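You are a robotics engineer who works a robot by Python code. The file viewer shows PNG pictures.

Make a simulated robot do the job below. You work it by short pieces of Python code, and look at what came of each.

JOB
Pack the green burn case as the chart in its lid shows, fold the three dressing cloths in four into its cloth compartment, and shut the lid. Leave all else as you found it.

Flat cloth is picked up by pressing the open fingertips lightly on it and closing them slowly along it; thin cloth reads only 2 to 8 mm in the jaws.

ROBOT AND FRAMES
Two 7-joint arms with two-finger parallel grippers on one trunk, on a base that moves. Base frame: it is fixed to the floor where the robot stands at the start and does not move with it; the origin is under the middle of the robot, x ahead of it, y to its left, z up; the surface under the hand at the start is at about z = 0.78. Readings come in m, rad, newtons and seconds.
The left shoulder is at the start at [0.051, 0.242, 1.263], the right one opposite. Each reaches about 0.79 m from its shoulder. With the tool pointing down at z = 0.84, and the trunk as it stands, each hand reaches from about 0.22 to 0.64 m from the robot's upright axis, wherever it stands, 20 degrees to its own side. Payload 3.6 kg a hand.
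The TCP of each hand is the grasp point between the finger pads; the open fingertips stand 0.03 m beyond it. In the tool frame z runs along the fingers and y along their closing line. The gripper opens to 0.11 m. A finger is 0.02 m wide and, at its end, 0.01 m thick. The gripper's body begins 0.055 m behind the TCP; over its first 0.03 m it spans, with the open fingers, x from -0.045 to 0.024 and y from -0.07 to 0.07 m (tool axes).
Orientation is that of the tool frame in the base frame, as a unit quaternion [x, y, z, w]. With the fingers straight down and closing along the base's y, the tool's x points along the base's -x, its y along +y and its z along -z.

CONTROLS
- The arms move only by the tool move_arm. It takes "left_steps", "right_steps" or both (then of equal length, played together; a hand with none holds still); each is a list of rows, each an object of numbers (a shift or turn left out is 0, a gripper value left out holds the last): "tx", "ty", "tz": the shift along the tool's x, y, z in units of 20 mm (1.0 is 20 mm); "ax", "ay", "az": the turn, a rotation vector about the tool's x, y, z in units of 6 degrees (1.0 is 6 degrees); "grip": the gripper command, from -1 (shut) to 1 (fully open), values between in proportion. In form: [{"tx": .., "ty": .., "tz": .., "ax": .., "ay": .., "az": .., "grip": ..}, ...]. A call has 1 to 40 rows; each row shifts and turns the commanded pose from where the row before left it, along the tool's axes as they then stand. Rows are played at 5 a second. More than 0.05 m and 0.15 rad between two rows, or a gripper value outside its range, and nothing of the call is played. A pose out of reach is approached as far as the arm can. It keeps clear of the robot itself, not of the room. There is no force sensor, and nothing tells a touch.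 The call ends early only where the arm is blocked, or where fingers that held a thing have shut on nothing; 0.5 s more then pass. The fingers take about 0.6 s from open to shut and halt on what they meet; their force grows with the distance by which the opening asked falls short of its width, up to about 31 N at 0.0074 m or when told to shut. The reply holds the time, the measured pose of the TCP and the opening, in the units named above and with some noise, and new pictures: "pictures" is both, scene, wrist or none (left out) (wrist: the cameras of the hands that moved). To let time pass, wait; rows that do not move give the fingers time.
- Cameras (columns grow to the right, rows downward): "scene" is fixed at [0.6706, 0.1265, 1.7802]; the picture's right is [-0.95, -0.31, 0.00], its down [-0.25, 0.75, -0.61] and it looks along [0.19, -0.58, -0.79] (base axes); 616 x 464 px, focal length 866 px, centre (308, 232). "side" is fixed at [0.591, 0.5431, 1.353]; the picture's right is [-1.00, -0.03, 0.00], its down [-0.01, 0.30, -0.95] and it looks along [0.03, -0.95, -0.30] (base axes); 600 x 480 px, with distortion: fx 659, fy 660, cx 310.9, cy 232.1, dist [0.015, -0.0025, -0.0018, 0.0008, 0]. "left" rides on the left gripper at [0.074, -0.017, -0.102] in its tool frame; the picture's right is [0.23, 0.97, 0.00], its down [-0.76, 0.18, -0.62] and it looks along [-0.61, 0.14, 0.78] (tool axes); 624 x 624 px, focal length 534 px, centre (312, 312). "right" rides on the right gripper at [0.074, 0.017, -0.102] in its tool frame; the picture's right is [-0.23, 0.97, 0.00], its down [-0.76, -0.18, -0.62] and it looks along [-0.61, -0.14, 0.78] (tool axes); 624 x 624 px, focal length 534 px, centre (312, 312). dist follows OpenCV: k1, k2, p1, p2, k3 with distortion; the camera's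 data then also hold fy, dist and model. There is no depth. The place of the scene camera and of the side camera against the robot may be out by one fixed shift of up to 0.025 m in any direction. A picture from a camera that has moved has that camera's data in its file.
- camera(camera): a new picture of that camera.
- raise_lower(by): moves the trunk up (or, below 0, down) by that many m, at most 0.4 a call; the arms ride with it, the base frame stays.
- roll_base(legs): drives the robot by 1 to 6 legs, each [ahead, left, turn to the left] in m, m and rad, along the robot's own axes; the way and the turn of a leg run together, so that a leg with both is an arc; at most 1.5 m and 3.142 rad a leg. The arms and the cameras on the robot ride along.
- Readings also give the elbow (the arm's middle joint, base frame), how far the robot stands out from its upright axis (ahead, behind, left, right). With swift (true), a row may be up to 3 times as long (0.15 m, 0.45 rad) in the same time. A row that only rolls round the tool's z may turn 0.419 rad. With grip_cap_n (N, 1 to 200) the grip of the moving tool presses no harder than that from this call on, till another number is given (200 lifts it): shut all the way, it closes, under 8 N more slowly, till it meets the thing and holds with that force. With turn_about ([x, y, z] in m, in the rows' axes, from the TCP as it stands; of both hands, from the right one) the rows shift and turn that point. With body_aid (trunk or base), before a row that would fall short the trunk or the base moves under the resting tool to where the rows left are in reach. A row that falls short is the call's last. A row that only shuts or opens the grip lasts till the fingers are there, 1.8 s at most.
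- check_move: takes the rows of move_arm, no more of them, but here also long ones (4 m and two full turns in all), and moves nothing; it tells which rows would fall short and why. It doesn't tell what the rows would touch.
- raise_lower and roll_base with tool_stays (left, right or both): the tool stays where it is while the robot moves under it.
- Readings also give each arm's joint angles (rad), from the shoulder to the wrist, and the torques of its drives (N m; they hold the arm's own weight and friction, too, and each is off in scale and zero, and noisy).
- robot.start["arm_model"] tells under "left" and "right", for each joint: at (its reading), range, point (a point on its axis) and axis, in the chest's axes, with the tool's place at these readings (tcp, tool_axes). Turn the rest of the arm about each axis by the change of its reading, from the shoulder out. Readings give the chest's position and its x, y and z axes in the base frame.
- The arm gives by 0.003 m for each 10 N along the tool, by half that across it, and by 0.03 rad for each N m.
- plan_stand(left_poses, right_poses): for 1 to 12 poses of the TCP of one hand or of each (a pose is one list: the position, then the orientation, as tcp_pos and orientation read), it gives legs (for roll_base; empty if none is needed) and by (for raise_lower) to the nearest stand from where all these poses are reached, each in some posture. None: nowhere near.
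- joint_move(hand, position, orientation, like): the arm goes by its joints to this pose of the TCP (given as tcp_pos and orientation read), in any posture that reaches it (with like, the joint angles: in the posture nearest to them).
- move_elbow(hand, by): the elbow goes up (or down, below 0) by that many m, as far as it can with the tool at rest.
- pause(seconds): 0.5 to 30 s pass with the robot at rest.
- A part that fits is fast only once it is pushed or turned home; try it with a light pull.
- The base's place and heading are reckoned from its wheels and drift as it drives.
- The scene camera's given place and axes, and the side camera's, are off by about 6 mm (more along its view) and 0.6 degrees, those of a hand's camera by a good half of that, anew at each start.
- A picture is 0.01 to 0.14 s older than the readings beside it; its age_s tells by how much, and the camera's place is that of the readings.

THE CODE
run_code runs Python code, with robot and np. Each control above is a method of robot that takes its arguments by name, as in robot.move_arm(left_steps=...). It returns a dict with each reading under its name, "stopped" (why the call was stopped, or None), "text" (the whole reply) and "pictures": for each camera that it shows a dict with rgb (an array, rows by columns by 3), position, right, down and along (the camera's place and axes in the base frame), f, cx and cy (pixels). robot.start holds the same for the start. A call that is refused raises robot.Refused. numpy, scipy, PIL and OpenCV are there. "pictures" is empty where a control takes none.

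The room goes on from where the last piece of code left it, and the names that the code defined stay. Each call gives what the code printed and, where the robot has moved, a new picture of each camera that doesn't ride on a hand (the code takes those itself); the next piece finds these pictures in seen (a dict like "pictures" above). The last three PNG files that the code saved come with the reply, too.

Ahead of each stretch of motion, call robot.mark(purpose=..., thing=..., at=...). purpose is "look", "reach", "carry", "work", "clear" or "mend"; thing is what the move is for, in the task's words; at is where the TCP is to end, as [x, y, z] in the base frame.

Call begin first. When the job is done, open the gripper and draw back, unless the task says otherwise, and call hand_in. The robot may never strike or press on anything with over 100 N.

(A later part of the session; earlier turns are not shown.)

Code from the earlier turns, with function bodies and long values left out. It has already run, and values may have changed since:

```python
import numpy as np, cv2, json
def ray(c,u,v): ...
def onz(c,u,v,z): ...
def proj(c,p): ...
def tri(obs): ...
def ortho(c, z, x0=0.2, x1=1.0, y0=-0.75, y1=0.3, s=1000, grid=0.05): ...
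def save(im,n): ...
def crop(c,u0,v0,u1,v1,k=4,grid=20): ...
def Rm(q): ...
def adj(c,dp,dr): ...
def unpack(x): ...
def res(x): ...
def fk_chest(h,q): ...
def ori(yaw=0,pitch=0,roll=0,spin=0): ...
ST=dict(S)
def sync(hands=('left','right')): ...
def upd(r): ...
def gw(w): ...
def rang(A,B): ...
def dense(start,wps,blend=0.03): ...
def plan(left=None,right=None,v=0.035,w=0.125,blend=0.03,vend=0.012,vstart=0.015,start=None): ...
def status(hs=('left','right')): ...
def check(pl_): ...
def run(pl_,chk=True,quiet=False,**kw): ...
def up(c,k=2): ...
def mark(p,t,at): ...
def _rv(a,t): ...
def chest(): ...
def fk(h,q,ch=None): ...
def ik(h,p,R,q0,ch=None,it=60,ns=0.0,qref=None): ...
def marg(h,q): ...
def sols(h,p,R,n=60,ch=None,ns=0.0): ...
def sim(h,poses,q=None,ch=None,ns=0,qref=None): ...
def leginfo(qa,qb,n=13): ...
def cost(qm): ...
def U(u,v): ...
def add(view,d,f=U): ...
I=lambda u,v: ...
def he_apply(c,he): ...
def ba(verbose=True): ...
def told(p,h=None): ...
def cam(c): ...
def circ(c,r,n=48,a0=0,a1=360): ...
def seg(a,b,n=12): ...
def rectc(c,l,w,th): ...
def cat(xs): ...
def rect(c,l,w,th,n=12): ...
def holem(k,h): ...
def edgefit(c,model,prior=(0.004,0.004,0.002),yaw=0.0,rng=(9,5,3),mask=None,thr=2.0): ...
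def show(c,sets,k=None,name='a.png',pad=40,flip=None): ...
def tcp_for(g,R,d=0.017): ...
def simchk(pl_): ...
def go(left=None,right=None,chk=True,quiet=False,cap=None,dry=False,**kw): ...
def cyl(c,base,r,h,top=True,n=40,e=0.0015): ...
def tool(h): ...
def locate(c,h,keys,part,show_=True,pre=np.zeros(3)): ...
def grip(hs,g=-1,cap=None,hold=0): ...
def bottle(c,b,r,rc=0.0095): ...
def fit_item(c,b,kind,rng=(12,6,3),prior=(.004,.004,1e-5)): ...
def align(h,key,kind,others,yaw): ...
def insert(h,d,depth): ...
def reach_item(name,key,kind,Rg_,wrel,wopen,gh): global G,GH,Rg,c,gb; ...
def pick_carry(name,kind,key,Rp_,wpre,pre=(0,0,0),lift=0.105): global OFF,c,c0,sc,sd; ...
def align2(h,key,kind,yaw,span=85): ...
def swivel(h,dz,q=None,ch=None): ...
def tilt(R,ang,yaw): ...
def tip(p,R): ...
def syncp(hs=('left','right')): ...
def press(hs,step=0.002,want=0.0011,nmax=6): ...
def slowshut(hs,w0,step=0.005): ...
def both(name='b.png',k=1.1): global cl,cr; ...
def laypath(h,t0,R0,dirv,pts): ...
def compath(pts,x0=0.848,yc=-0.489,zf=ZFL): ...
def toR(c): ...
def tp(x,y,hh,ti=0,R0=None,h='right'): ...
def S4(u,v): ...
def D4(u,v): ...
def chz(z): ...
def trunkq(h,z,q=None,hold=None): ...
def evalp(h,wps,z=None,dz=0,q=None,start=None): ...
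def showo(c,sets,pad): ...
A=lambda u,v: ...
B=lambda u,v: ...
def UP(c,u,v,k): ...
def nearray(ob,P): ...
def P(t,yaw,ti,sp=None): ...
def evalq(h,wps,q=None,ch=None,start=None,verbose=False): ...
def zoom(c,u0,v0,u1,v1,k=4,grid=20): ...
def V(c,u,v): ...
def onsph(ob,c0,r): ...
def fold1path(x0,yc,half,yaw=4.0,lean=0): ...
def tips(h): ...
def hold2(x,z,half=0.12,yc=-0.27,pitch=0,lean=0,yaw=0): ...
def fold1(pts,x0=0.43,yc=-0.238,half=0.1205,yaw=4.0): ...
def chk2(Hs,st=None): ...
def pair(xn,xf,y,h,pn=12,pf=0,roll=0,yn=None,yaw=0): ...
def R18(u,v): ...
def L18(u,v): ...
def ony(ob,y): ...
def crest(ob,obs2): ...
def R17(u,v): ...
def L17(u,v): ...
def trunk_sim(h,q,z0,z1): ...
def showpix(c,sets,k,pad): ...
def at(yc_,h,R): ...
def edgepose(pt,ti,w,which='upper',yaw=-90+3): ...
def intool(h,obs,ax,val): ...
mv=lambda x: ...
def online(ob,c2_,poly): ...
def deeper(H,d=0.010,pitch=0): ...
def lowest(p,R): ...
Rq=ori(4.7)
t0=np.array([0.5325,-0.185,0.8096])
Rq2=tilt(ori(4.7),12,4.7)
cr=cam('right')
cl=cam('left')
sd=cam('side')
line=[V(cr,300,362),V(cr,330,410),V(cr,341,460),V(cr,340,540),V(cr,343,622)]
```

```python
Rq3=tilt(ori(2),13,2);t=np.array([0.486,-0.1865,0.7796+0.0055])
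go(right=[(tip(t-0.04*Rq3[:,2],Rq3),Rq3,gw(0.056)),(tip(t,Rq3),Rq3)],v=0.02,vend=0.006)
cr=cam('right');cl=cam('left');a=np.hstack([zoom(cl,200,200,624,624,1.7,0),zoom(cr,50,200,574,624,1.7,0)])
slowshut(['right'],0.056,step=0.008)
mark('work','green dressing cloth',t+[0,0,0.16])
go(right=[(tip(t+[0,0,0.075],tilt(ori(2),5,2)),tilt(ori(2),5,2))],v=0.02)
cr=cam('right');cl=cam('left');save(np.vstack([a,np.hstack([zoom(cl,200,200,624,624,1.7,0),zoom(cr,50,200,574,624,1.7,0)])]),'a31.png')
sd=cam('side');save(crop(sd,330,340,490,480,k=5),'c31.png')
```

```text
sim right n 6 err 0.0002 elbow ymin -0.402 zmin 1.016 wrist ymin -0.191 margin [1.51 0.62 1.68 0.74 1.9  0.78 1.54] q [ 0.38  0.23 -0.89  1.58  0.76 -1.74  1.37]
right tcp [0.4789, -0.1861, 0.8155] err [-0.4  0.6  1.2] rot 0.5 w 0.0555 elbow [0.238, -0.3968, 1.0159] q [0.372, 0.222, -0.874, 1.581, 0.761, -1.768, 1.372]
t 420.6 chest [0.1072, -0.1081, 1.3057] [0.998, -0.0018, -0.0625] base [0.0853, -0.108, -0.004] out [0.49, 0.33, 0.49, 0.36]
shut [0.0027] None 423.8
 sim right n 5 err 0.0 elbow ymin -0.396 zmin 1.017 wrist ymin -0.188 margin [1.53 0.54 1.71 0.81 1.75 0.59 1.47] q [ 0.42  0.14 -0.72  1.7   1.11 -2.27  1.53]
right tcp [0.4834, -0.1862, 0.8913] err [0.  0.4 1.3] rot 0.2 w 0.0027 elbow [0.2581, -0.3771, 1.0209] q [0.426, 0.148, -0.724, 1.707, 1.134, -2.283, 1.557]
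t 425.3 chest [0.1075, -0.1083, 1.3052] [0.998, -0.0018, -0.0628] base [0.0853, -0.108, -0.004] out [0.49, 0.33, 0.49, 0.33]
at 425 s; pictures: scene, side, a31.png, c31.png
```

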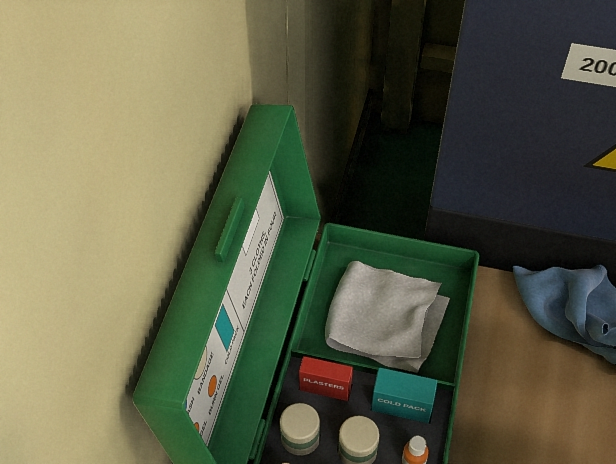

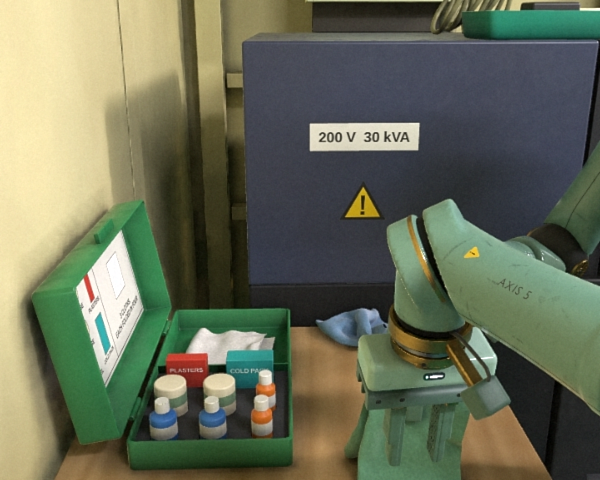

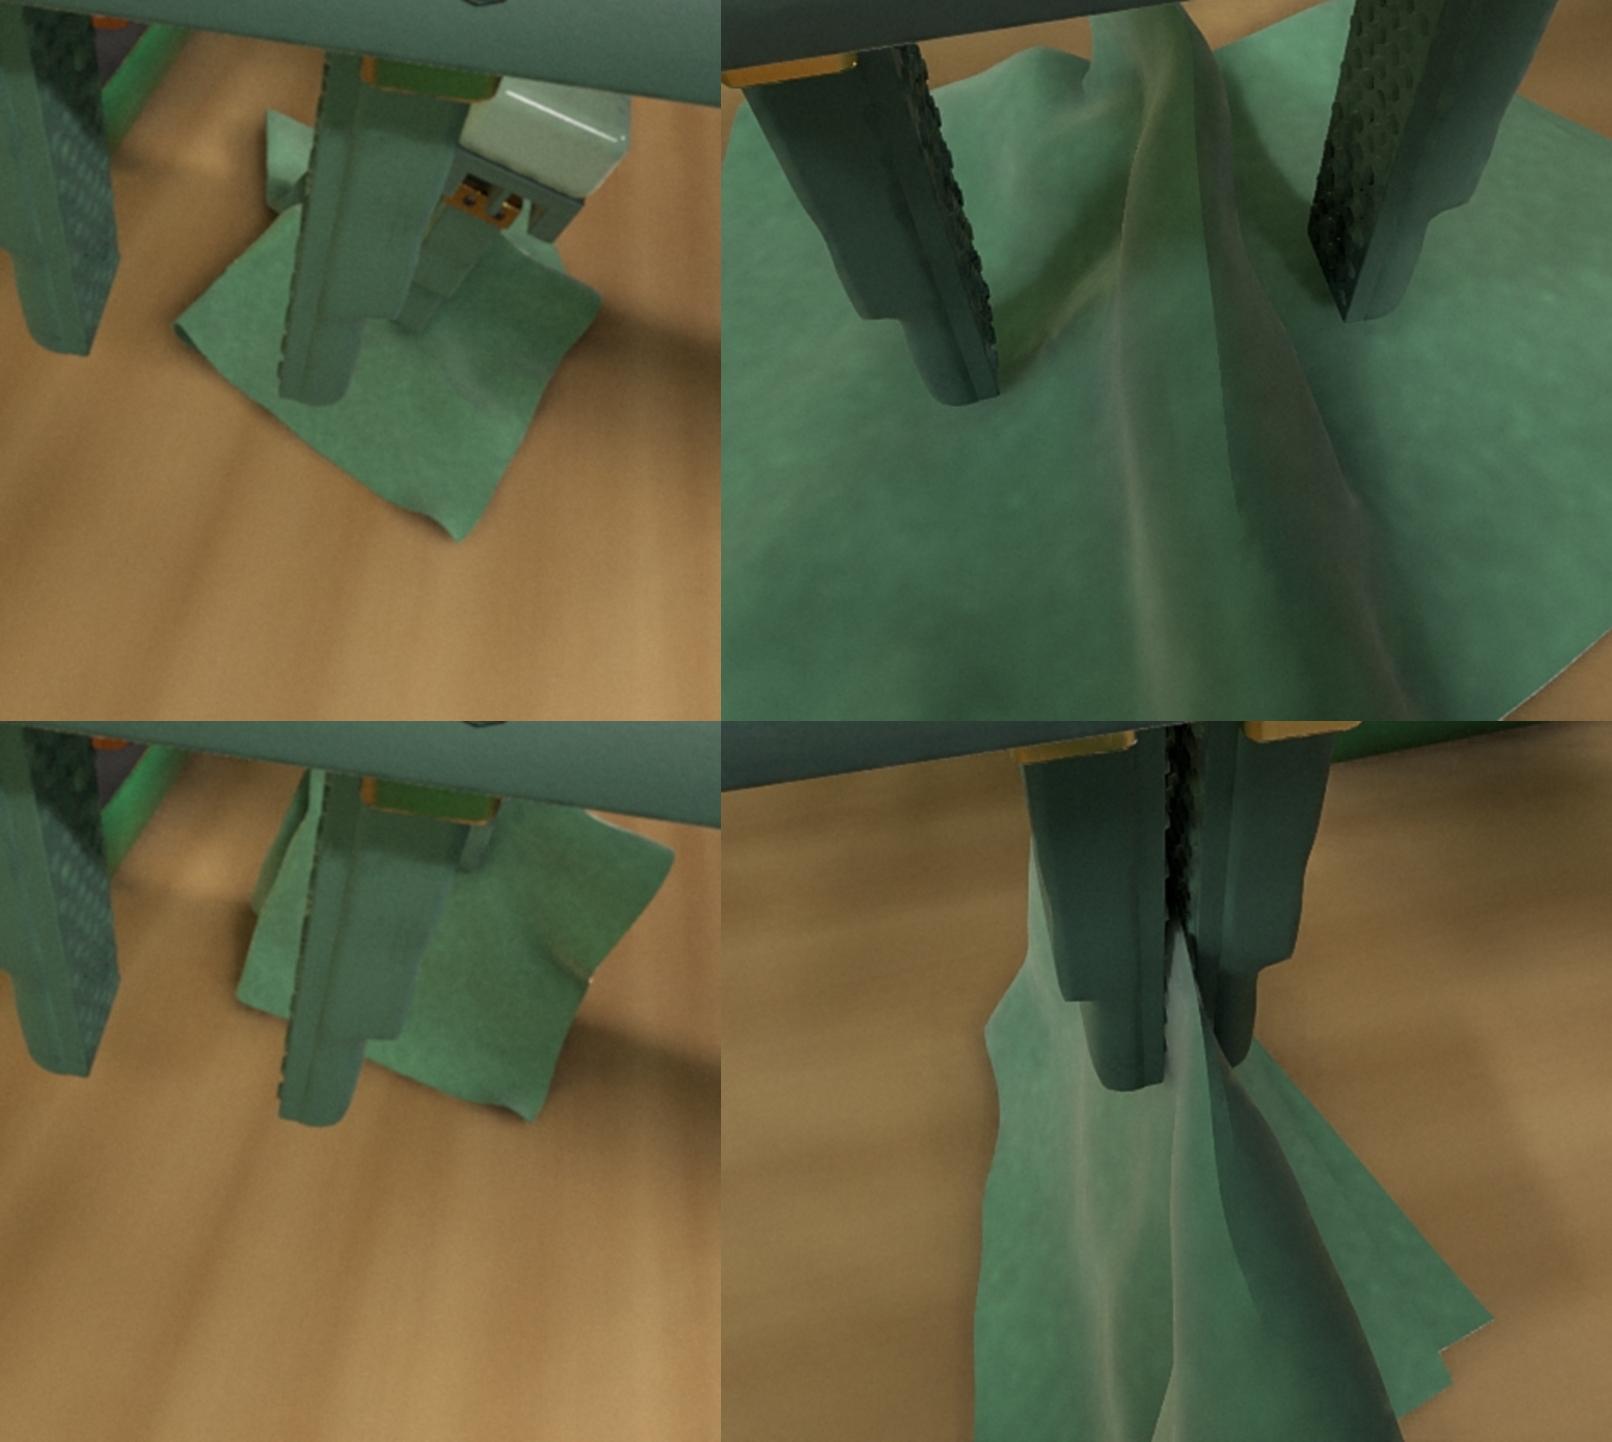

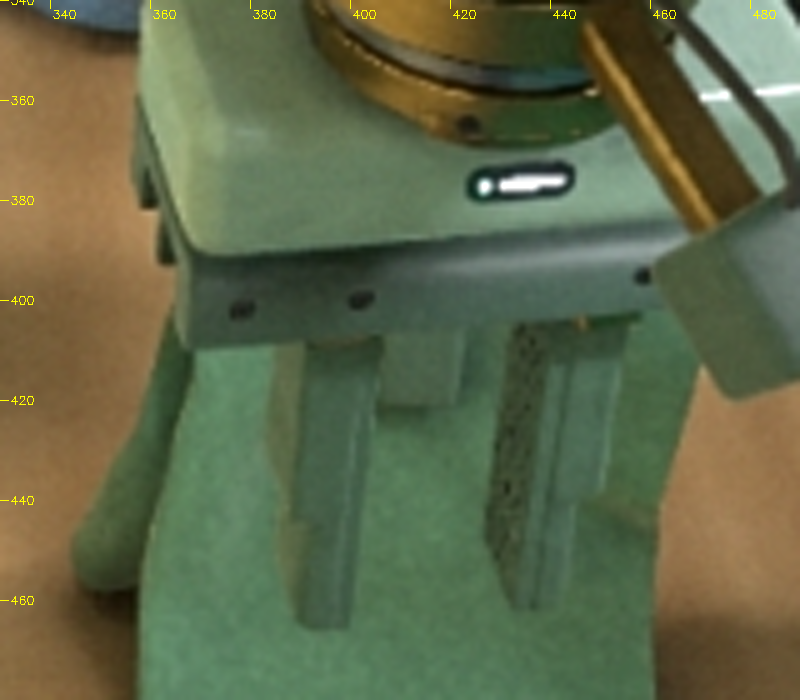

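```python
Wr1=[P([0.495,-0.195,0.912],5,0),P([0.56,-0.28,0.925],60,0)]
qr=evalq('right',Wr1)
q=trunk_sim('right',qr,1.305,1.12);trunk_sim('left',np.array(ST['left_joint angles']),1.305,1.12)
mark('carry','green dressing cloth',[0.80,-0.489,0.85])
go(right=Wr1,v=0.028)
cr=cam('right');cl=cam('left');sd=cam('side');sc=cam('scene')
save(np.hstack([up(cl,1.3),up(cr,1.3)]),'a32.png');save(crop(sd,290,290,450,460,k=5),'c32.png')
```

```text
right err 0.0002 elbow min [ 0.264 -0.406  1.024] end [ 0.314 -0.406  1.06 ] wrist ymin -0.28 marg [1.6  0.51 1.87 0.8  1.33 0.2  1.3 ] q [ 0.63  0.22 -0.5   1.56  1.51 -2.57  0.51]
  trunk right err 0.0 elbow y -0.514 z 1.029 marg 0.1 [ 1.4   0.63 -0.98  1.95  2.51 -2.67  1.26]
  trunk left err 0.0 elbow y 0.311 z 1.105 marg 0.38 [ 1.7   0.79 -1.26  2.13  2.33 -2.01  0.62]
 sim right n 11 err 0.0001 elbow ymin -0.407 zmin 1.023 wrist ymin -0.28 margin [1.6  0.51 1.87 0.79 1.33 0.2  1.33] q [ 0.63  0.23 -0.5   1.56  1.51 -2.57  0.51]
right tcp [0.5599, -0.2796, 0.9561] err [-0.1  0.4  1.1] rot 0.4 w 0.0027 elbow [0.326, -0.436, 1.0789] q [0.712, 0.333, -0.663, 1.562, 1.583, -2.428, 0.536]
t 428.2 chest [0.1073, -0.1082, 1.3054] [0.998, -0.0018, -0.0625] base [0.0853, -0.108, -0.004] out [0.54, 0.33, 0.49, 0.4]
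at 429 s; pictures: scene, side, a32.png, c32.png
```

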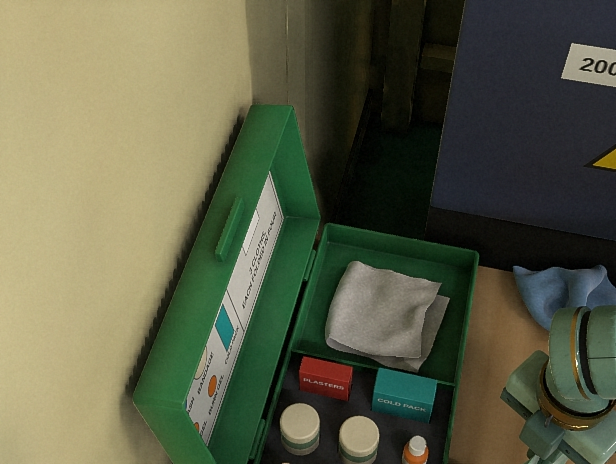

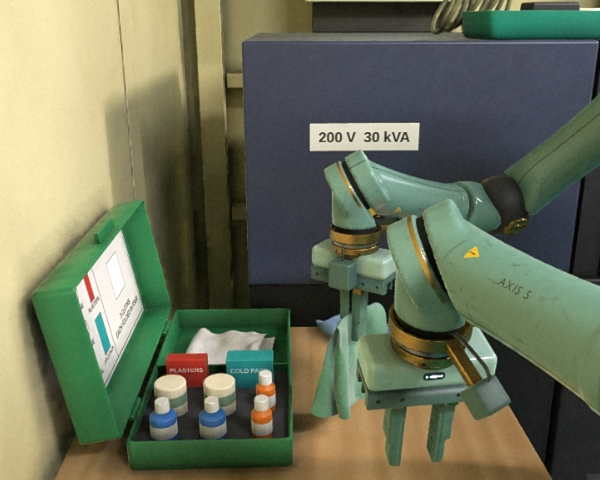

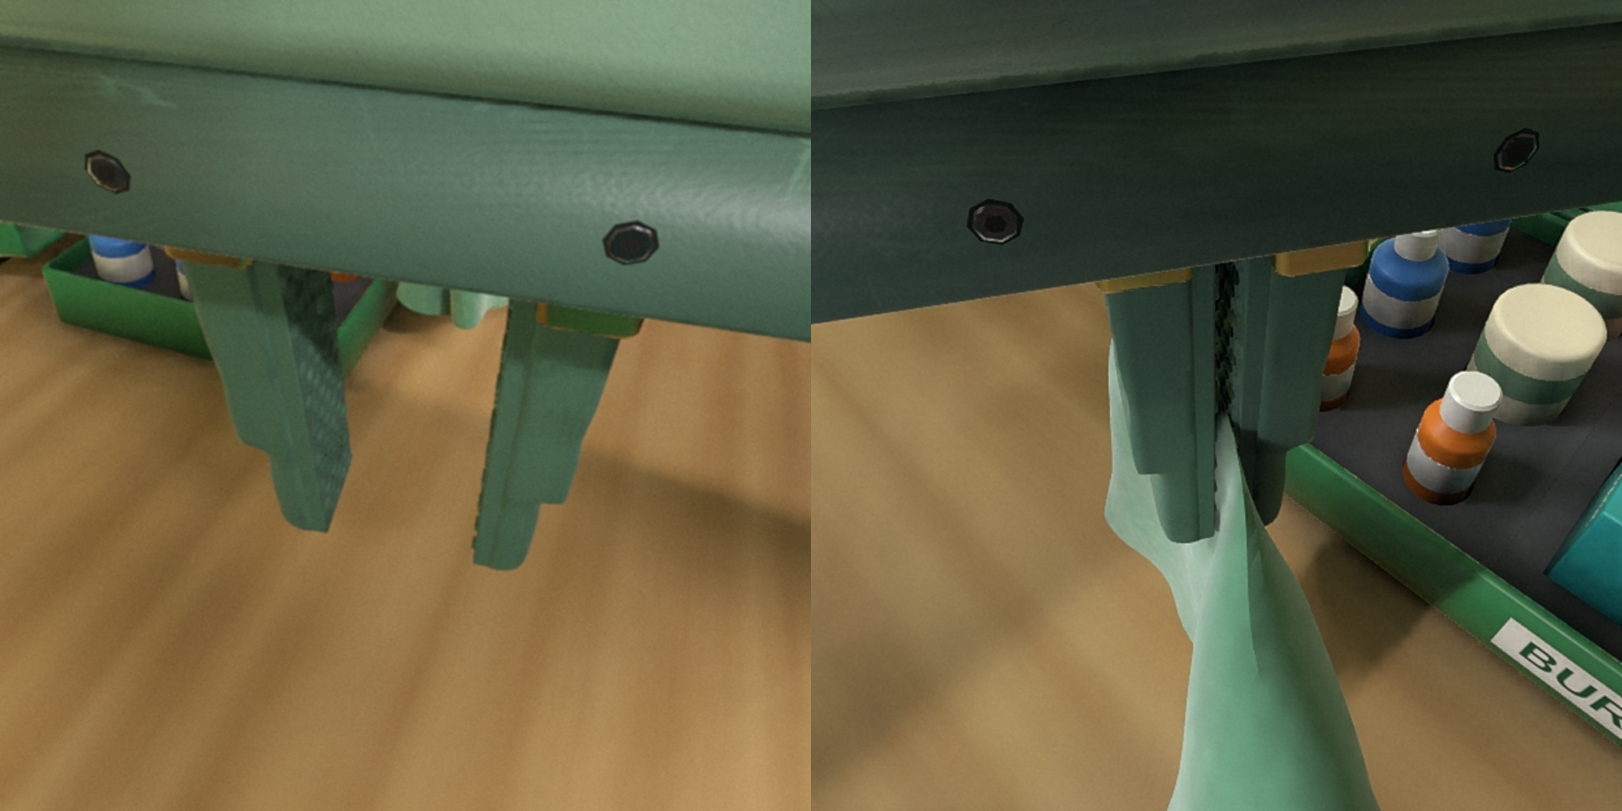

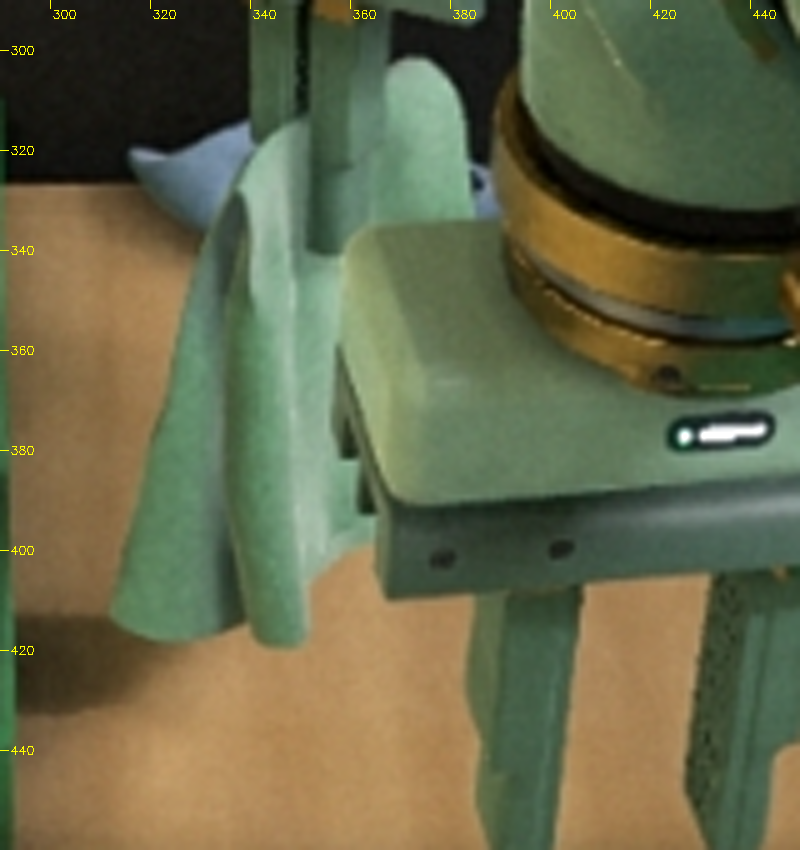

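```python
trunk_sim('right',np.array(ST['right_joint angles']),1.305,1.12)
r=upd(robot.raise_lower(by=1.12-ST['chest position'][2],tool_stays='both'));print(r['stopped']);status();syncp()
Wc=[tp(0.60,-0.40,0.145,-5),tp(0.618,-0.485,0.132,-12),tp(0.665,-0.489,0.098,-9),tp(0.735,-0.489,0.072,2)]
go(right=Wc+[tp(0.807,-0.486,0.034,14)],dry=True)
```

```text
trunk right err 0.0 elbow y -0.517 z 1.039 marg 0.24 [ 1.43  0.64 -1.03  1.94  2.48 -2.6   1.21]
None
left tcp [0.5186, 0.0354, 0.9908] err [-0.5  0.3  1.3] rot 0.2 w 0.0296 elbow [0.4221, 0.3339, 1.107] q [1.712, 0.785, -1.267, 2.129, 2.332, -2.005, 0.621]
right tcp [0.5602, -0.2801, 0.957] err [ 0.2 -0.1  2. ] rot 0.2 w 0.0027 elbow [0.4339, -0.5169, 1.0399] q [1.436, 0.641, -1.028, 1.943, 2.478, -2.597, 1.208]
t 432.7 chest [0.1623, -0.1082, 1.1203] [0.9768, -0.0017, -0.2142] base [0.0854, -0.108, -0.004] out [0.54, 0.33, 0.51, 0.48]
 sim right n 15 err 0.0002 elbow ymin -0.565 zmin 0.988 wrist ymin -0.49 margin [1.55 0.71 1.58 0.45 0.23 0.02 1.73] q [ 1.4   0.31 -0.31  0.48  0.97 -1.69 -1.27]
every row is in reach
at 433 s; pictures: scene, side
```

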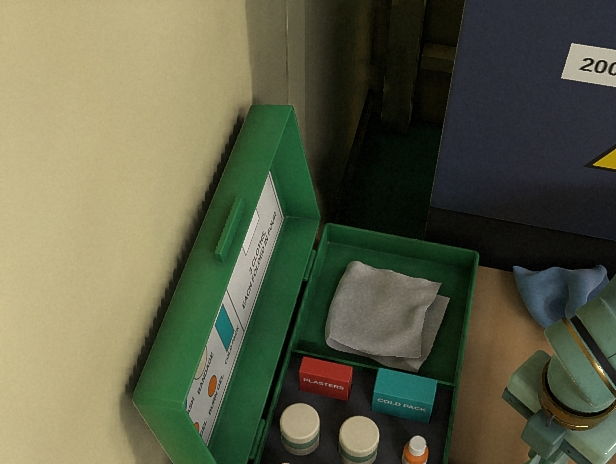

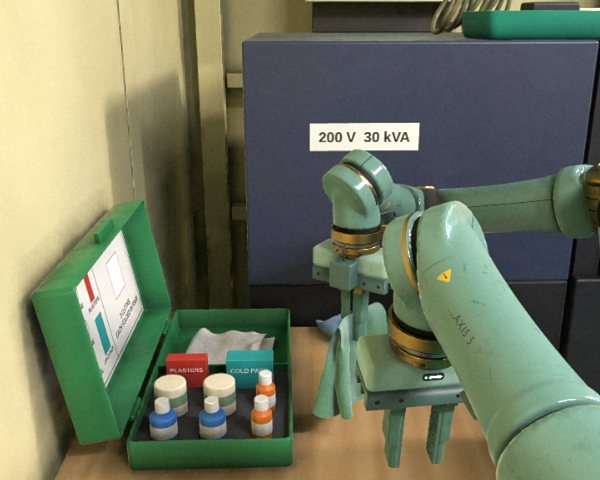

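```python
mark('carry','green dressing cloth',tp(0.807,-0.486,0.034,14)[0])
go(right=Wc,v=[0.035,0.03,0.02,0.02],blend=0.02)
sc=cam('scene');sd=cam('side');cr=cam('right');save(up(cr,1.6),'b33.png')
save(np.hstack([crop(sc,340,190,540,390,k=4),crop(sd,170,230,370,430,k=4)]),'a33.png')
```

```text
sim right n 15 err 0.0002 elbow ymin -0.567 zmin 0.99 wrist ymin -0.49 margin [1.56 0.76 1.58 0.59 0.23 0.02 1.89] q [ 1.27  0.36 -0.19  0.9   1.31 -2.43 -0.8 ]
right tcp [0.7328, -0.4889, 0.881] err [-1.2  0.2 -0.6] rot 0.3 w 0.0027 elbow [0.4391, -0.5109, 1.042] q [1.442, 0.614, -0.937, 0.911, 1.78, -2.084, -0.768]
t 436.5 chest [0.162, -0.1082, 1.1203] [0.9769, -0.0018, -0.2139] base [0.0853, -0.108, -0.004] out [0.71, 0.33, 0.51, 0.48]
at 437 s; pictures: scene, side, b33.png, a33.png
```

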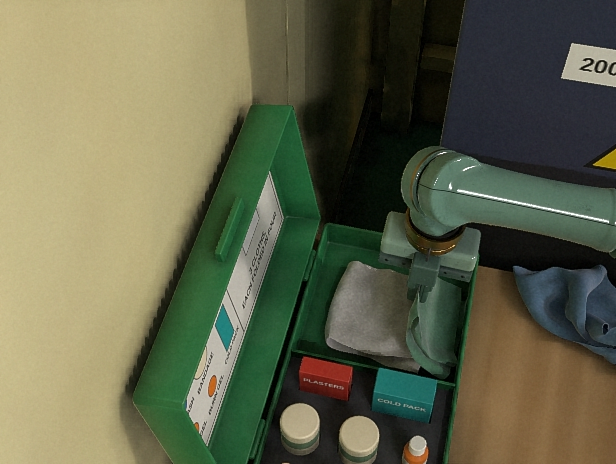

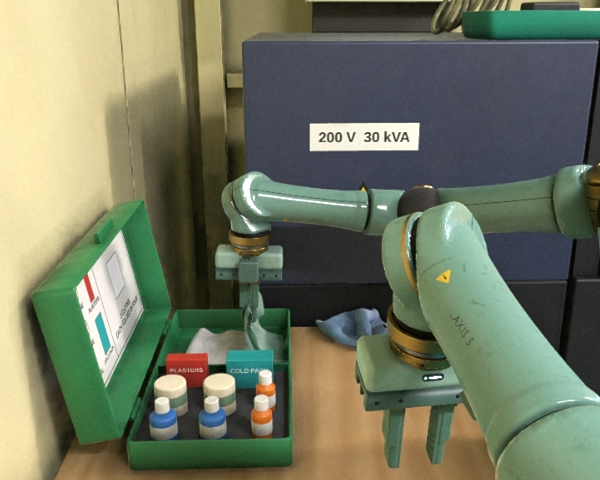

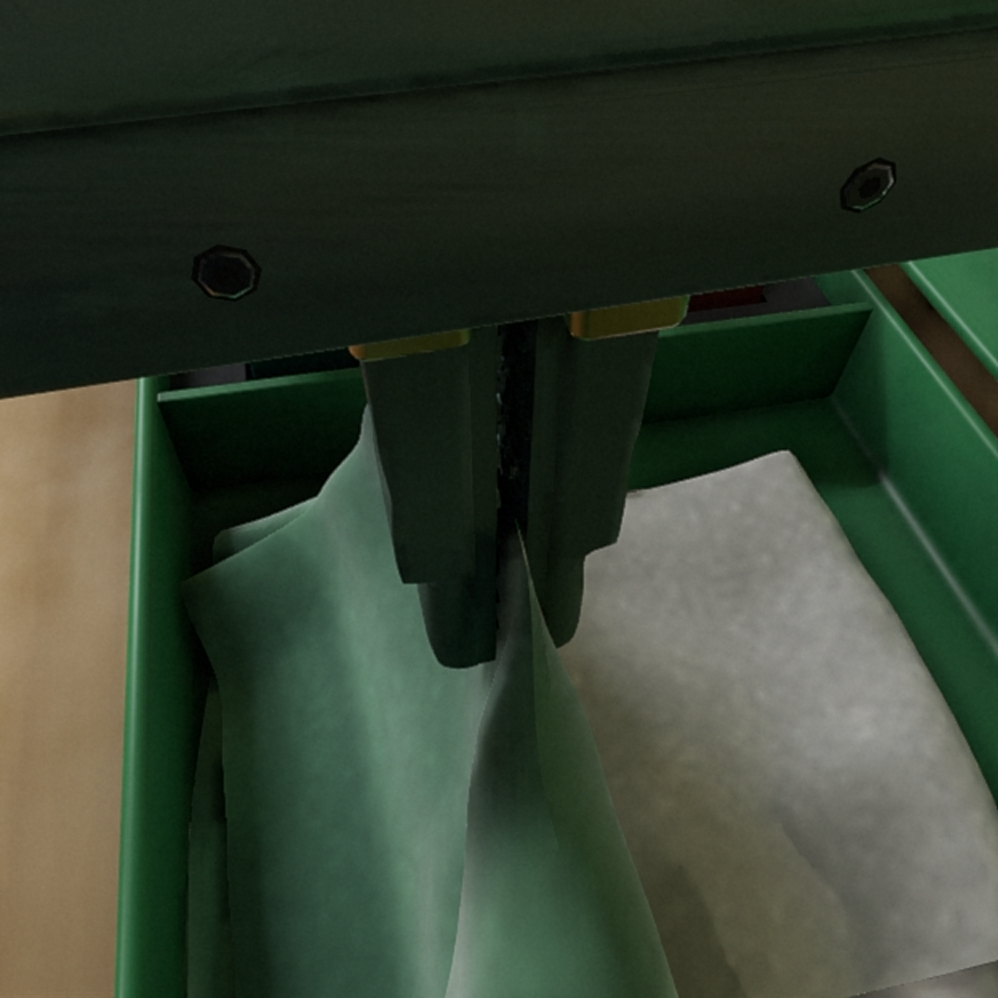

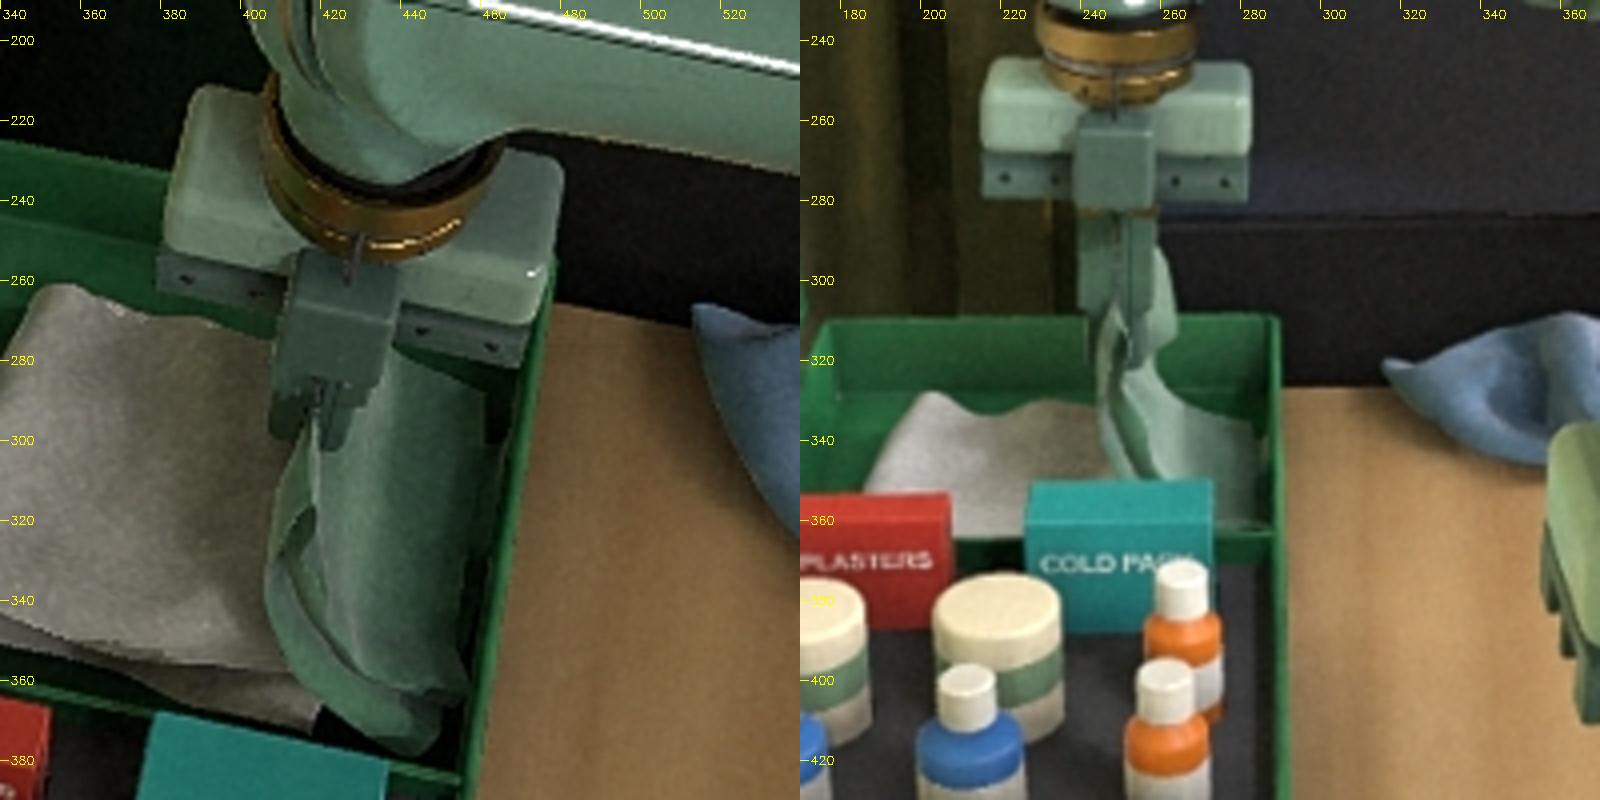

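```python
Wc=[tp(0.768,-0.489,0.055,8),tp(0.797,-0.489,0.03,14)]
go(right=Wc,v=0.02,blend=0.02)
sc=cam('scene');sd=cam('side');cr=cam('right');save(up(cr,1.6),'b34.png')
save(np.hstack([crop(sc,310,200,490,380,k=4),crop(sd,150,230,330,410,k=4)]),'a34.png')
```

```text
sim right n 5 err 0.0 elbow ymin -0.504 zmin 1.034 wrist ymin -0.493 margin [1.53 0.89 1.64 0.59 1.15 0.86 1.86] q [ 1.43  0.49 -0.91  0.63  1.49 -1.6  -1.14]
right tcp [0.7877, -0.4908, 0.8375] err [-2.1 -1.3 -1.2] rot 0.5 w 0.0027 elbow [0.4522, -0.4809, 1.031] q [1.419, 0.503, -0.906, 0.663, 1.48, -1.613, -1.114]
t 438.3 chest [0.1619, -0.1084, 1.1203] [0.9769, -0.0017, -0.2138] base [0.0853, -0.108, -0.004] out [0.75, 0.33, 0.51, 0.48]
at 438 s; pictures: scene, side, b34.png, a34.png
```

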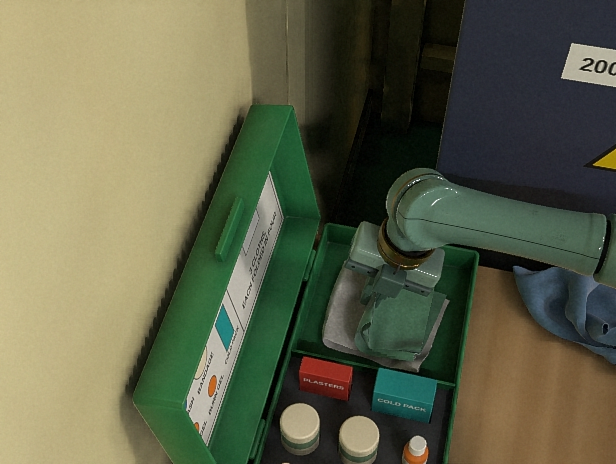

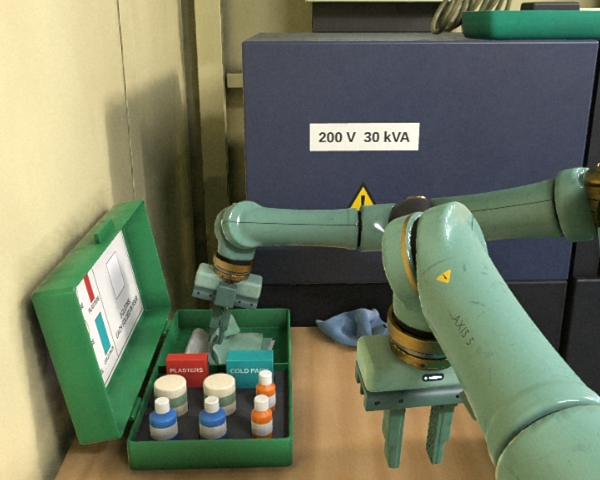

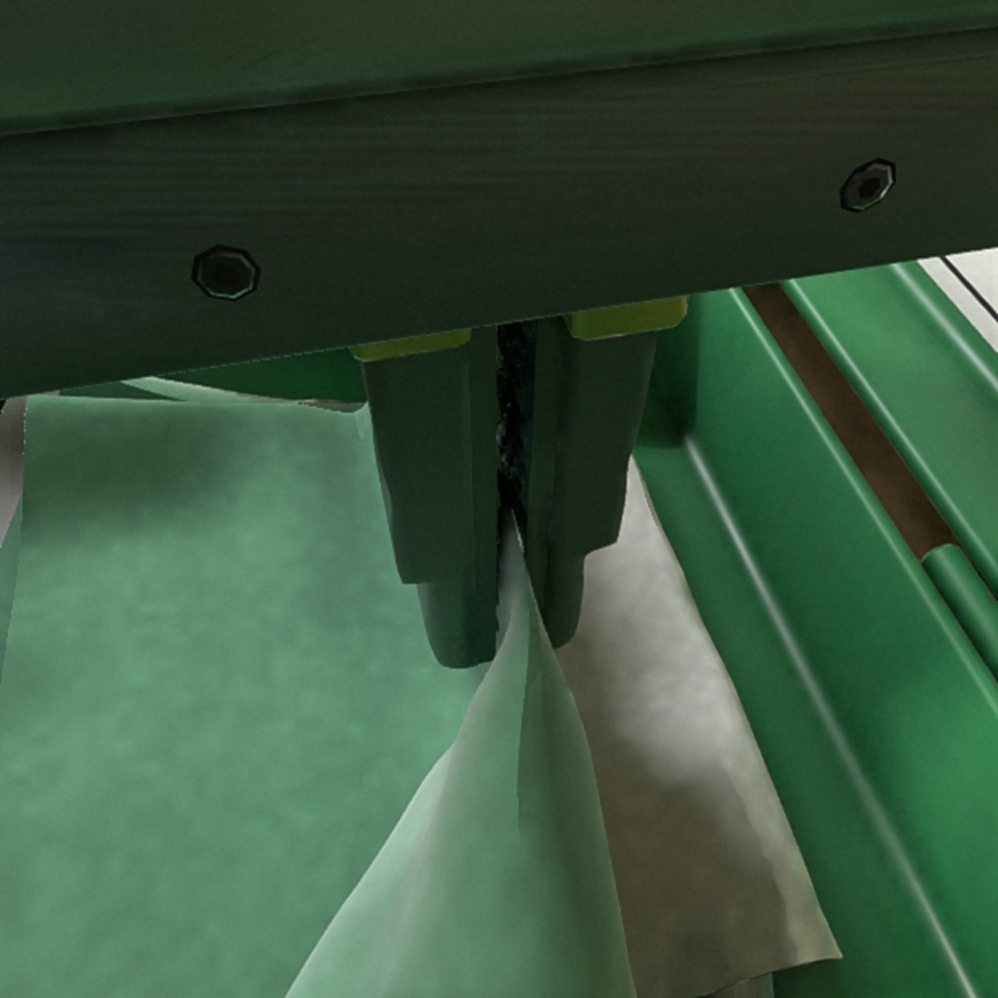

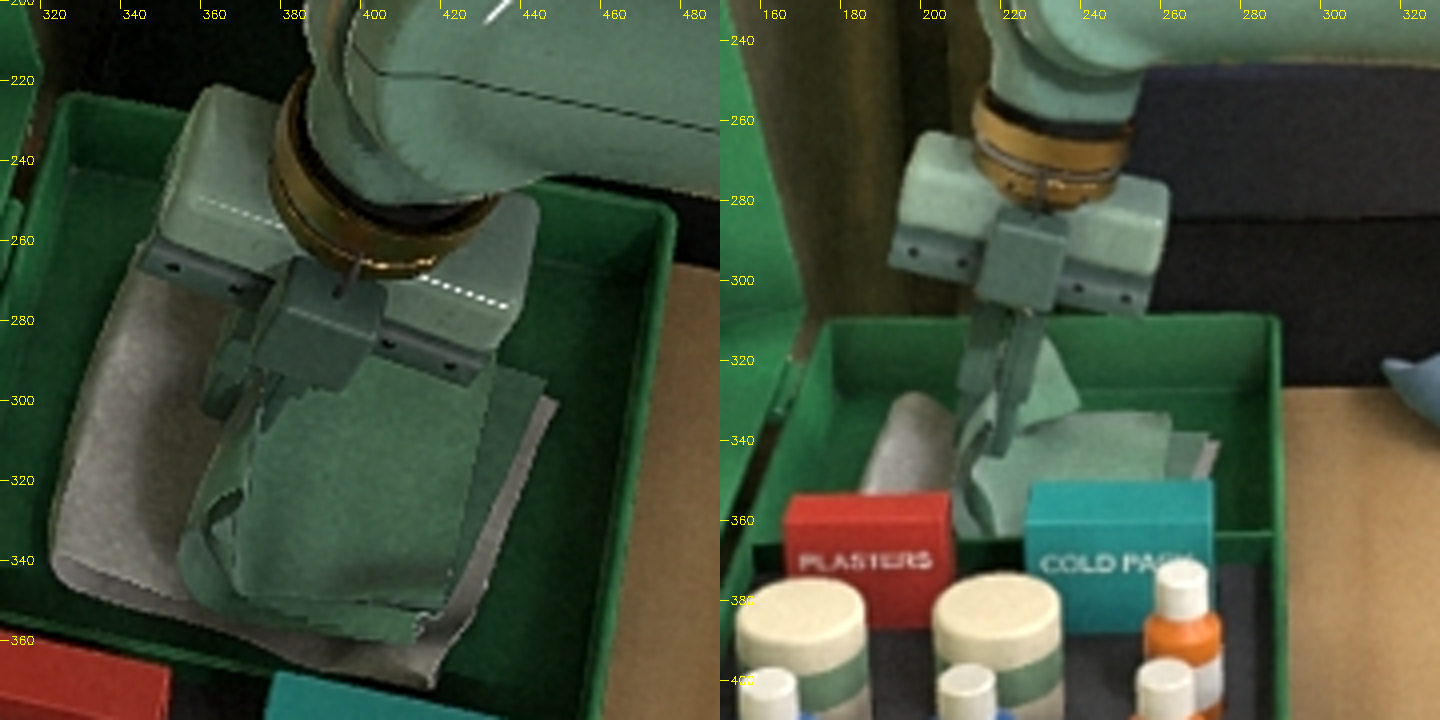

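```python
Wc=[tp(0.812,-0.489,0.037,18)+(gw(0.036),)]
mark('clear','green dressing cloth',tp(0.83,-0.489,0.09,26)[0])
go(right=Wc,v=0.012,quiet=True)
sc=cam('scene');sd=cam('side');cr=cam('right');save(up(cr,1.6),'b35.png')
save(np.hstack([crop(sc,310,200,490,380,k=4),crop(sd,150,230,330,410,k=4)]),'a35.png')
```

```text
sim right n 2 err 0.0002 elbow ymin -0.476 zmin 1.035 wrist ymin -0.494 margin [1.53 0.89 1.67 0.59 1.4  1.3  1.82] q [ 1.44  0.49 -0.9   0.63  1.45 -1.52 -1.18]
at 439 s; pictures: scene, side, b35.png, a35.png
```

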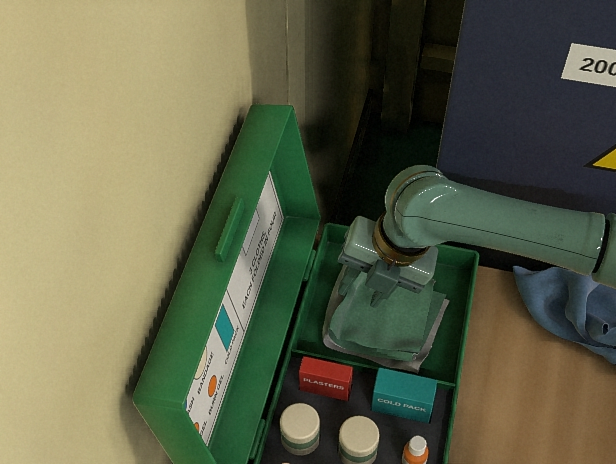

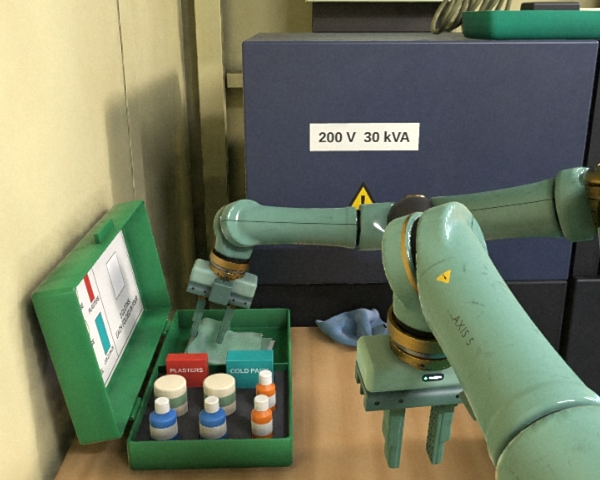

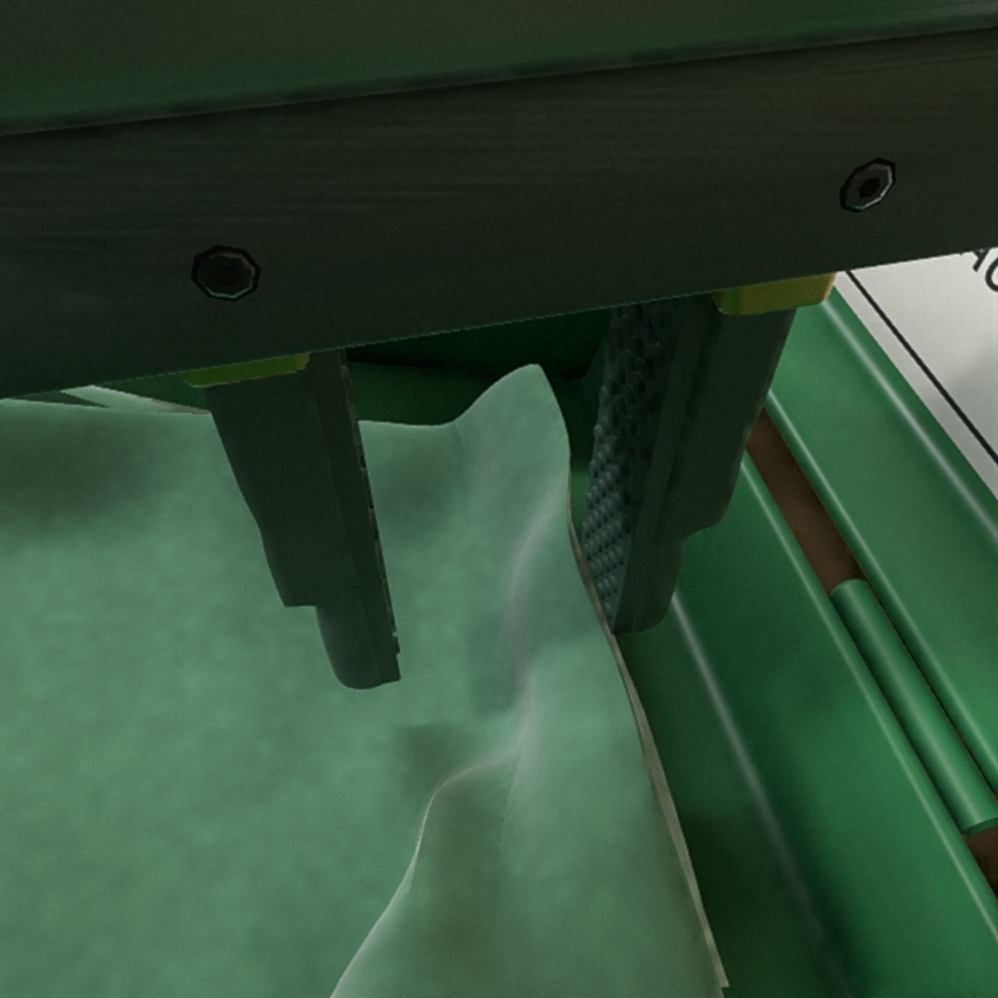

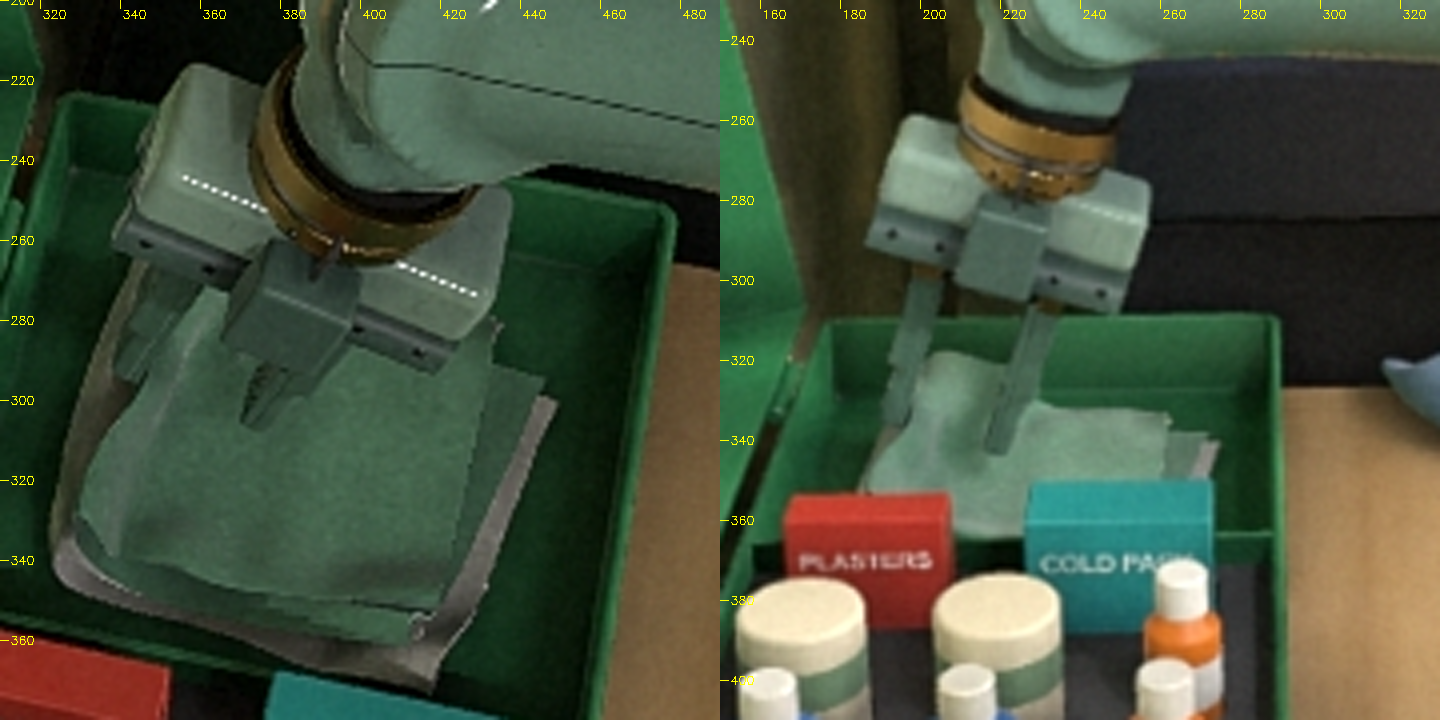

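```python
go(right=[tp(0.808,-0.492,0.085,18)+(gw(0.02),)],v=0.02,quiet=True)
sc=cam('scene');sd=cam('side');cr=cam('right');save(up(cr,1.6),'b36.png')
save(np.hstack([crop(sc,310,200,490,380,k=4),crop(sd,150,230,330,410,k=4)]),'a36.png')
```

```text
sim right n 3 err 0.0 elbow ymin -0.492 zmin 1.039 wrist ymin -0.497 margin [1.49 0.91 1.68 0.64 1.35 1.19 1.86] q [ 1.48  0.54 -0.88  0.74  1.51 -1.67 -1.07]
at 440 s; pictures: scene, side, b36.png, a36.png
```

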